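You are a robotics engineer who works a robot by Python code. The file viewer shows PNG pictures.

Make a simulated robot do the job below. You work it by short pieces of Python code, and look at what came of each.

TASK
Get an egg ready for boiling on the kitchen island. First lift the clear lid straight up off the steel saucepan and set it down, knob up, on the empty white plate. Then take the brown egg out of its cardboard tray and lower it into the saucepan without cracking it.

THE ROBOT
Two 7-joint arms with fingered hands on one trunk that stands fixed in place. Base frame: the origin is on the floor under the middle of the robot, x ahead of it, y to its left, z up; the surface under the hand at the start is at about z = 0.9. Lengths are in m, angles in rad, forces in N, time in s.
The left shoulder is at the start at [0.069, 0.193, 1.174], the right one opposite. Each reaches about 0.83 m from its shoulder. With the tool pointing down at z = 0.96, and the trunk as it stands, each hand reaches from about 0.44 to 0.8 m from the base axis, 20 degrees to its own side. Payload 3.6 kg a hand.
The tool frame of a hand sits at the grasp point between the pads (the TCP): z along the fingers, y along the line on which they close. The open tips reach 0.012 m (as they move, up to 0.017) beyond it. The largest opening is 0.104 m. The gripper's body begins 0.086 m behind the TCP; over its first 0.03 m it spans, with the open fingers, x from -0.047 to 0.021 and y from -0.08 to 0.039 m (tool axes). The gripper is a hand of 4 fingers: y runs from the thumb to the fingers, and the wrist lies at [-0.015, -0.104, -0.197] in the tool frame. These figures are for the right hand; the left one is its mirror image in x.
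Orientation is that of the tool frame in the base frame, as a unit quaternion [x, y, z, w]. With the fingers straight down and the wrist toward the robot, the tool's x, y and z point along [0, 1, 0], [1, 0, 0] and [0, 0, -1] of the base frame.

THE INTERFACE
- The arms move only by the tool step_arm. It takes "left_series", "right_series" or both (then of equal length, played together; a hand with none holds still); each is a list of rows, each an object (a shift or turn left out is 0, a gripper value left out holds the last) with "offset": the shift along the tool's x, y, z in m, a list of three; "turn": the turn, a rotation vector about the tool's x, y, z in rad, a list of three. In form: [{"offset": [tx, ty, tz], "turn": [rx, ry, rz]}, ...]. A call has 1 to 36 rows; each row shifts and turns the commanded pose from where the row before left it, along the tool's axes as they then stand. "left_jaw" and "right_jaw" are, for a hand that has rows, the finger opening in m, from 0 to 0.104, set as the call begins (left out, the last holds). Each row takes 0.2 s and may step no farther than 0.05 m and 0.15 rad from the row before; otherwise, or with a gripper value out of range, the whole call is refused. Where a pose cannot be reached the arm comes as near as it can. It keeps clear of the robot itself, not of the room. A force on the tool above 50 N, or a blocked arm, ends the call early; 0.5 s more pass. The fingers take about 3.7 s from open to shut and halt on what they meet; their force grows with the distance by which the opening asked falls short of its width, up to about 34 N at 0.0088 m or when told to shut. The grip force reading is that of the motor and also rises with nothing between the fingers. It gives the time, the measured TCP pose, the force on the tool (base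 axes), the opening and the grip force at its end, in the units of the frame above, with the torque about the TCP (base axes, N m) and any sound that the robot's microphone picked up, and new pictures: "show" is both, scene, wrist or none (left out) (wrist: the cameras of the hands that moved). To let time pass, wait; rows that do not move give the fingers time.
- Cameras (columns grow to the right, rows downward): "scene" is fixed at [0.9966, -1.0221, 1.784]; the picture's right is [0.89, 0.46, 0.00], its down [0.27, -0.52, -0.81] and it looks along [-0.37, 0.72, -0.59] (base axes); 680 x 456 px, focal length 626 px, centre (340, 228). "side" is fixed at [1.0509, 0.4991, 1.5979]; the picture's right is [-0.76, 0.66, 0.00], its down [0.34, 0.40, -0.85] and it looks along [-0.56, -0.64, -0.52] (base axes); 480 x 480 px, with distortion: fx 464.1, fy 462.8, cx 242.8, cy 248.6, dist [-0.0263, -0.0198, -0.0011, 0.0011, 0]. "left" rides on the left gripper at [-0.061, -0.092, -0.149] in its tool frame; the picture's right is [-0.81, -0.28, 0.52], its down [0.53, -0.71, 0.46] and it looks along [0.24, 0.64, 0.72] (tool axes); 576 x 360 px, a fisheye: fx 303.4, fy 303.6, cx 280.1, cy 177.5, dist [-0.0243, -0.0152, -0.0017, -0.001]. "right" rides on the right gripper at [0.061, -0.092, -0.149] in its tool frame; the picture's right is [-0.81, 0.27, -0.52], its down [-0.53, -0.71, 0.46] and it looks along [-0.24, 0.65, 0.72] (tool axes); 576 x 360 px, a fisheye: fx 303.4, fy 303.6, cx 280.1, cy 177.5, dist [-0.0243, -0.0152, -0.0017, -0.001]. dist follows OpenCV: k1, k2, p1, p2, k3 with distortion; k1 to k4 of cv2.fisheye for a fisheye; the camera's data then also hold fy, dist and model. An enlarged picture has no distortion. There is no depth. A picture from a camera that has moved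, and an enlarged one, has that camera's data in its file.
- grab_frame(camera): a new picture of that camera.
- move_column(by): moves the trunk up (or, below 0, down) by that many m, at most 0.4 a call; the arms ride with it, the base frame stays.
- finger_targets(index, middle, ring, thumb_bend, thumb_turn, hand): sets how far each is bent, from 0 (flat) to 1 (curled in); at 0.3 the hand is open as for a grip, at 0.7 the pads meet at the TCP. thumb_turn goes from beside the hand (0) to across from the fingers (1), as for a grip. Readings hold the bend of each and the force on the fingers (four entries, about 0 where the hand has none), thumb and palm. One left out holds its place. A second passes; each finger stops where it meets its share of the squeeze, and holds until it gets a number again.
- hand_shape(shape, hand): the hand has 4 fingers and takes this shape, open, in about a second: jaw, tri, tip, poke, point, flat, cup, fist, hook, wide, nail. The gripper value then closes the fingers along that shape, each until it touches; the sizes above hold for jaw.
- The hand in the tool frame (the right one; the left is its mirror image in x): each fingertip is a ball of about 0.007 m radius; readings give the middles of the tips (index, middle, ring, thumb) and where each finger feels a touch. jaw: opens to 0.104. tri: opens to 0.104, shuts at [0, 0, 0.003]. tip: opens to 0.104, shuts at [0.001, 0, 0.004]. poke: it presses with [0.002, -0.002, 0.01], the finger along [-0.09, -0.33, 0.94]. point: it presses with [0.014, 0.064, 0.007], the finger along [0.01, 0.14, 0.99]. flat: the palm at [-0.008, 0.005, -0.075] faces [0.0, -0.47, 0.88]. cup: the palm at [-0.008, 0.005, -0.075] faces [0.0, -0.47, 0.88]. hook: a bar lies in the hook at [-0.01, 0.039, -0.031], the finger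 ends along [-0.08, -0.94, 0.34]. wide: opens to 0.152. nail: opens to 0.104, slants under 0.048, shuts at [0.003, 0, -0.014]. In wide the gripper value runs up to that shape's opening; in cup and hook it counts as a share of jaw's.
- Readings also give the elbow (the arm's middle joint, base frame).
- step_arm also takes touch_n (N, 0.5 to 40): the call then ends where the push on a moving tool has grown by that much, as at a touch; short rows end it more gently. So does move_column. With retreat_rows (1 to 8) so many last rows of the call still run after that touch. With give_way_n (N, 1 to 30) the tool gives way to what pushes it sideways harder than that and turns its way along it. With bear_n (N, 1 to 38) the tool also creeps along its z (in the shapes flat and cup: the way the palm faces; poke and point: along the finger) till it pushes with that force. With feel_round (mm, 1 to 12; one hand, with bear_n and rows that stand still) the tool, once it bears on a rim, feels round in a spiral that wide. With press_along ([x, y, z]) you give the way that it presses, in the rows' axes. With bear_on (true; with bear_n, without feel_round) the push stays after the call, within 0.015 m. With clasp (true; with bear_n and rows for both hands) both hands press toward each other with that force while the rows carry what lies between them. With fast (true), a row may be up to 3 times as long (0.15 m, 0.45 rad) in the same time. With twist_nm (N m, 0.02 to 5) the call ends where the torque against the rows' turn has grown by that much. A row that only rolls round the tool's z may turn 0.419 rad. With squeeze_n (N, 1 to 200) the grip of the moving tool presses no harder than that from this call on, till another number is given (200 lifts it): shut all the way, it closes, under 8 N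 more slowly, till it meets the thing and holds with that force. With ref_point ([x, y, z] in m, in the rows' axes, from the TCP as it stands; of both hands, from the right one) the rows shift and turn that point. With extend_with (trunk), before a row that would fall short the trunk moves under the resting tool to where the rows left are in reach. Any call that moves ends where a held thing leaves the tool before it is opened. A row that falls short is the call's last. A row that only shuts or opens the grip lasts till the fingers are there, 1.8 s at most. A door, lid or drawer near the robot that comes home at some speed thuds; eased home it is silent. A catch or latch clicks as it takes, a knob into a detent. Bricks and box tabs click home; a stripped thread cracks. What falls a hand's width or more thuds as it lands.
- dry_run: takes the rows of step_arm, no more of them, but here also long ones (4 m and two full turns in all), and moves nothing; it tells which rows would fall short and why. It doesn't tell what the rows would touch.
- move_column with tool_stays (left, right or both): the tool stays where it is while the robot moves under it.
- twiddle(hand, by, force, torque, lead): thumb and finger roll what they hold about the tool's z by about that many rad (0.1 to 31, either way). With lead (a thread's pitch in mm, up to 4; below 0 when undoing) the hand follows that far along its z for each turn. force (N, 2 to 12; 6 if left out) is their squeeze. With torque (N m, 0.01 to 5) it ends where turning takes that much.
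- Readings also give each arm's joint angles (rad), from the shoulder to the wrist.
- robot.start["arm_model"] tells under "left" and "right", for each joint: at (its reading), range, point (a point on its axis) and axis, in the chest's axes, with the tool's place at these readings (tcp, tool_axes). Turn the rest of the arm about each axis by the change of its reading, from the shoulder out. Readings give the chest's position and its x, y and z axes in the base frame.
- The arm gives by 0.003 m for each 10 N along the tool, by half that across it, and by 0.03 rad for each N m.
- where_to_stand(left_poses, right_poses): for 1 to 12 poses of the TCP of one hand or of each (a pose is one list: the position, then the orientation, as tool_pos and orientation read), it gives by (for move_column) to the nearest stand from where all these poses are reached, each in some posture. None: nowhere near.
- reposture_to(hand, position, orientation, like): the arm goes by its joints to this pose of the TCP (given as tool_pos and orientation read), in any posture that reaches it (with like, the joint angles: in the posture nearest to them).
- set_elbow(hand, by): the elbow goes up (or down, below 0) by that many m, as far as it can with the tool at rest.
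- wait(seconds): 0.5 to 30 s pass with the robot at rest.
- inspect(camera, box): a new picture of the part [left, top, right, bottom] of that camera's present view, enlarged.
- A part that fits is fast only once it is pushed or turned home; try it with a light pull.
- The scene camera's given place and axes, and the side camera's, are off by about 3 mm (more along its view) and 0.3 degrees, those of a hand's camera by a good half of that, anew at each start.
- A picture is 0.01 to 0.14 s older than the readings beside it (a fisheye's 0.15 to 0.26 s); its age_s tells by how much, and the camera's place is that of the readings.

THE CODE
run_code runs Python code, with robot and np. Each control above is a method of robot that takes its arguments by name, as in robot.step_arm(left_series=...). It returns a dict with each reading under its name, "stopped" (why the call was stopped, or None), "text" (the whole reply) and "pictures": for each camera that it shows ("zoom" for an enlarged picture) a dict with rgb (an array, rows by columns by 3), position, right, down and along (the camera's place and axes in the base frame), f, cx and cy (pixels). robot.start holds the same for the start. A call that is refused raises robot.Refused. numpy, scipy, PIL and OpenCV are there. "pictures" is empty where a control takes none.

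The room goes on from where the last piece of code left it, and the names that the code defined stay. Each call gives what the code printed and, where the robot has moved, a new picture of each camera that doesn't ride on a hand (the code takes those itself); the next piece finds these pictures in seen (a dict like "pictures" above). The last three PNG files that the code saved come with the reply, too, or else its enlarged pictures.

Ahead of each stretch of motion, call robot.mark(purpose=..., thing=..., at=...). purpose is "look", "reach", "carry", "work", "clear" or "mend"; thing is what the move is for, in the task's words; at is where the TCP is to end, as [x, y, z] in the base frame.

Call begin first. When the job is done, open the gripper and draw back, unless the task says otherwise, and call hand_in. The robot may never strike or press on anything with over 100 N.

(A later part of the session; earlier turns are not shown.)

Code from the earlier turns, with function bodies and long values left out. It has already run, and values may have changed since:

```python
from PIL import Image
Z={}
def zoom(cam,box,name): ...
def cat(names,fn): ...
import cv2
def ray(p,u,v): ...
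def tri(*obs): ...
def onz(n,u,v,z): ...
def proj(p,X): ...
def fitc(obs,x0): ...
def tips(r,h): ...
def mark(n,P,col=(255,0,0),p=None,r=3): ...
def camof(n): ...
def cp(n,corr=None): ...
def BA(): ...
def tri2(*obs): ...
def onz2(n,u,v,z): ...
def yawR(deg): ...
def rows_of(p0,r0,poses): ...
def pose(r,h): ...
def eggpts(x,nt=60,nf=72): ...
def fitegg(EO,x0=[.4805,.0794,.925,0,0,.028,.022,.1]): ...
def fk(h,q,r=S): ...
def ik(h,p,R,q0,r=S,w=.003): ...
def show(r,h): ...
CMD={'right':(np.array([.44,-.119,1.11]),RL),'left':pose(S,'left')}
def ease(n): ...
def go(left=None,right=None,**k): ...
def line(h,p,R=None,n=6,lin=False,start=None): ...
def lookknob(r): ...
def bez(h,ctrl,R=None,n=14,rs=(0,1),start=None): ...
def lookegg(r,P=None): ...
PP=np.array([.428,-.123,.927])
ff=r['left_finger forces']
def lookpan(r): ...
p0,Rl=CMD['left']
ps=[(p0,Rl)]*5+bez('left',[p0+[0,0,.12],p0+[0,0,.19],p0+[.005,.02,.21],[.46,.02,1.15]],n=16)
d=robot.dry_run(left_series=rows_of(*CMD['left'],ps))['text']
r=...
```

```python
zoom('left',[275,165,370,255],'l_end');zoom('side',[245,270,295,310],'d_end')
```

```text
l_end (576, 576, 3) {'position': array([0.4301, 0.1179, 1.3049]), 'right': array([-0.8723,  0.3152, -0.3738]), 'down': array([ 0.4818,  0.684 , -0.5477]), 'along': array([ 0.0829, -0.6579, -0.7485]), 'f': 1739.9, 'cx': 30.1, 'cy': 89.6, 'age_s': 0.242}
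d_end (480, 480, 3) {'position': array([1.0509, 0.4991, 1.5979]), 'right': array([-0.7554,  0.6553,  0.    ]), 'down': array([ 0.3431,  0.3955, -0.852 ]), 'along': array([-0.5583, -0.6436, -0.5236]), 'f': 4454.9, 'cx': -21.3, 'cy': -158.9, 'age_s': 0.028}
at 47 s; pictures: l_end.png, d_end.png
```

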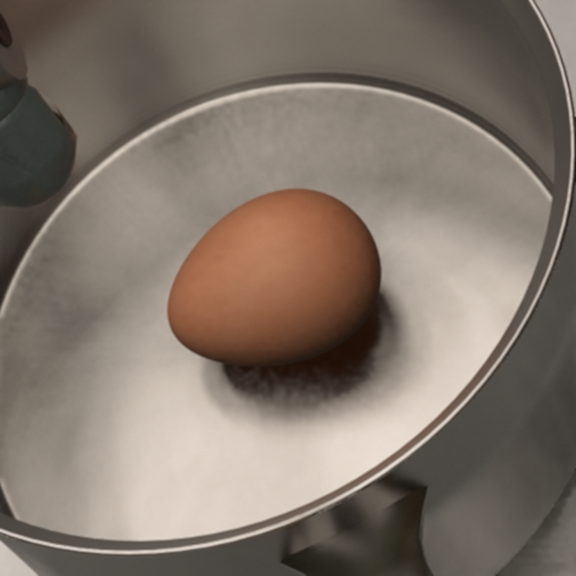

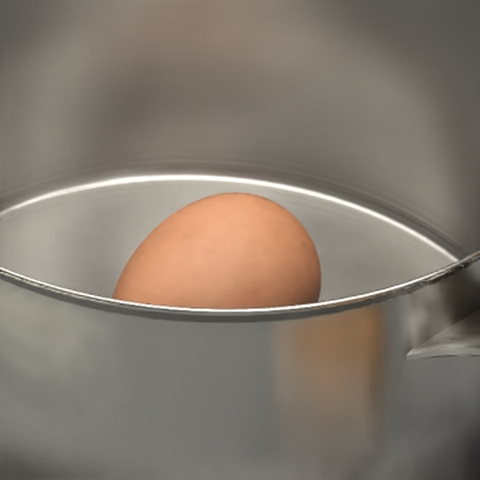

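Request:
hand_in()

```text
Handed in.
```

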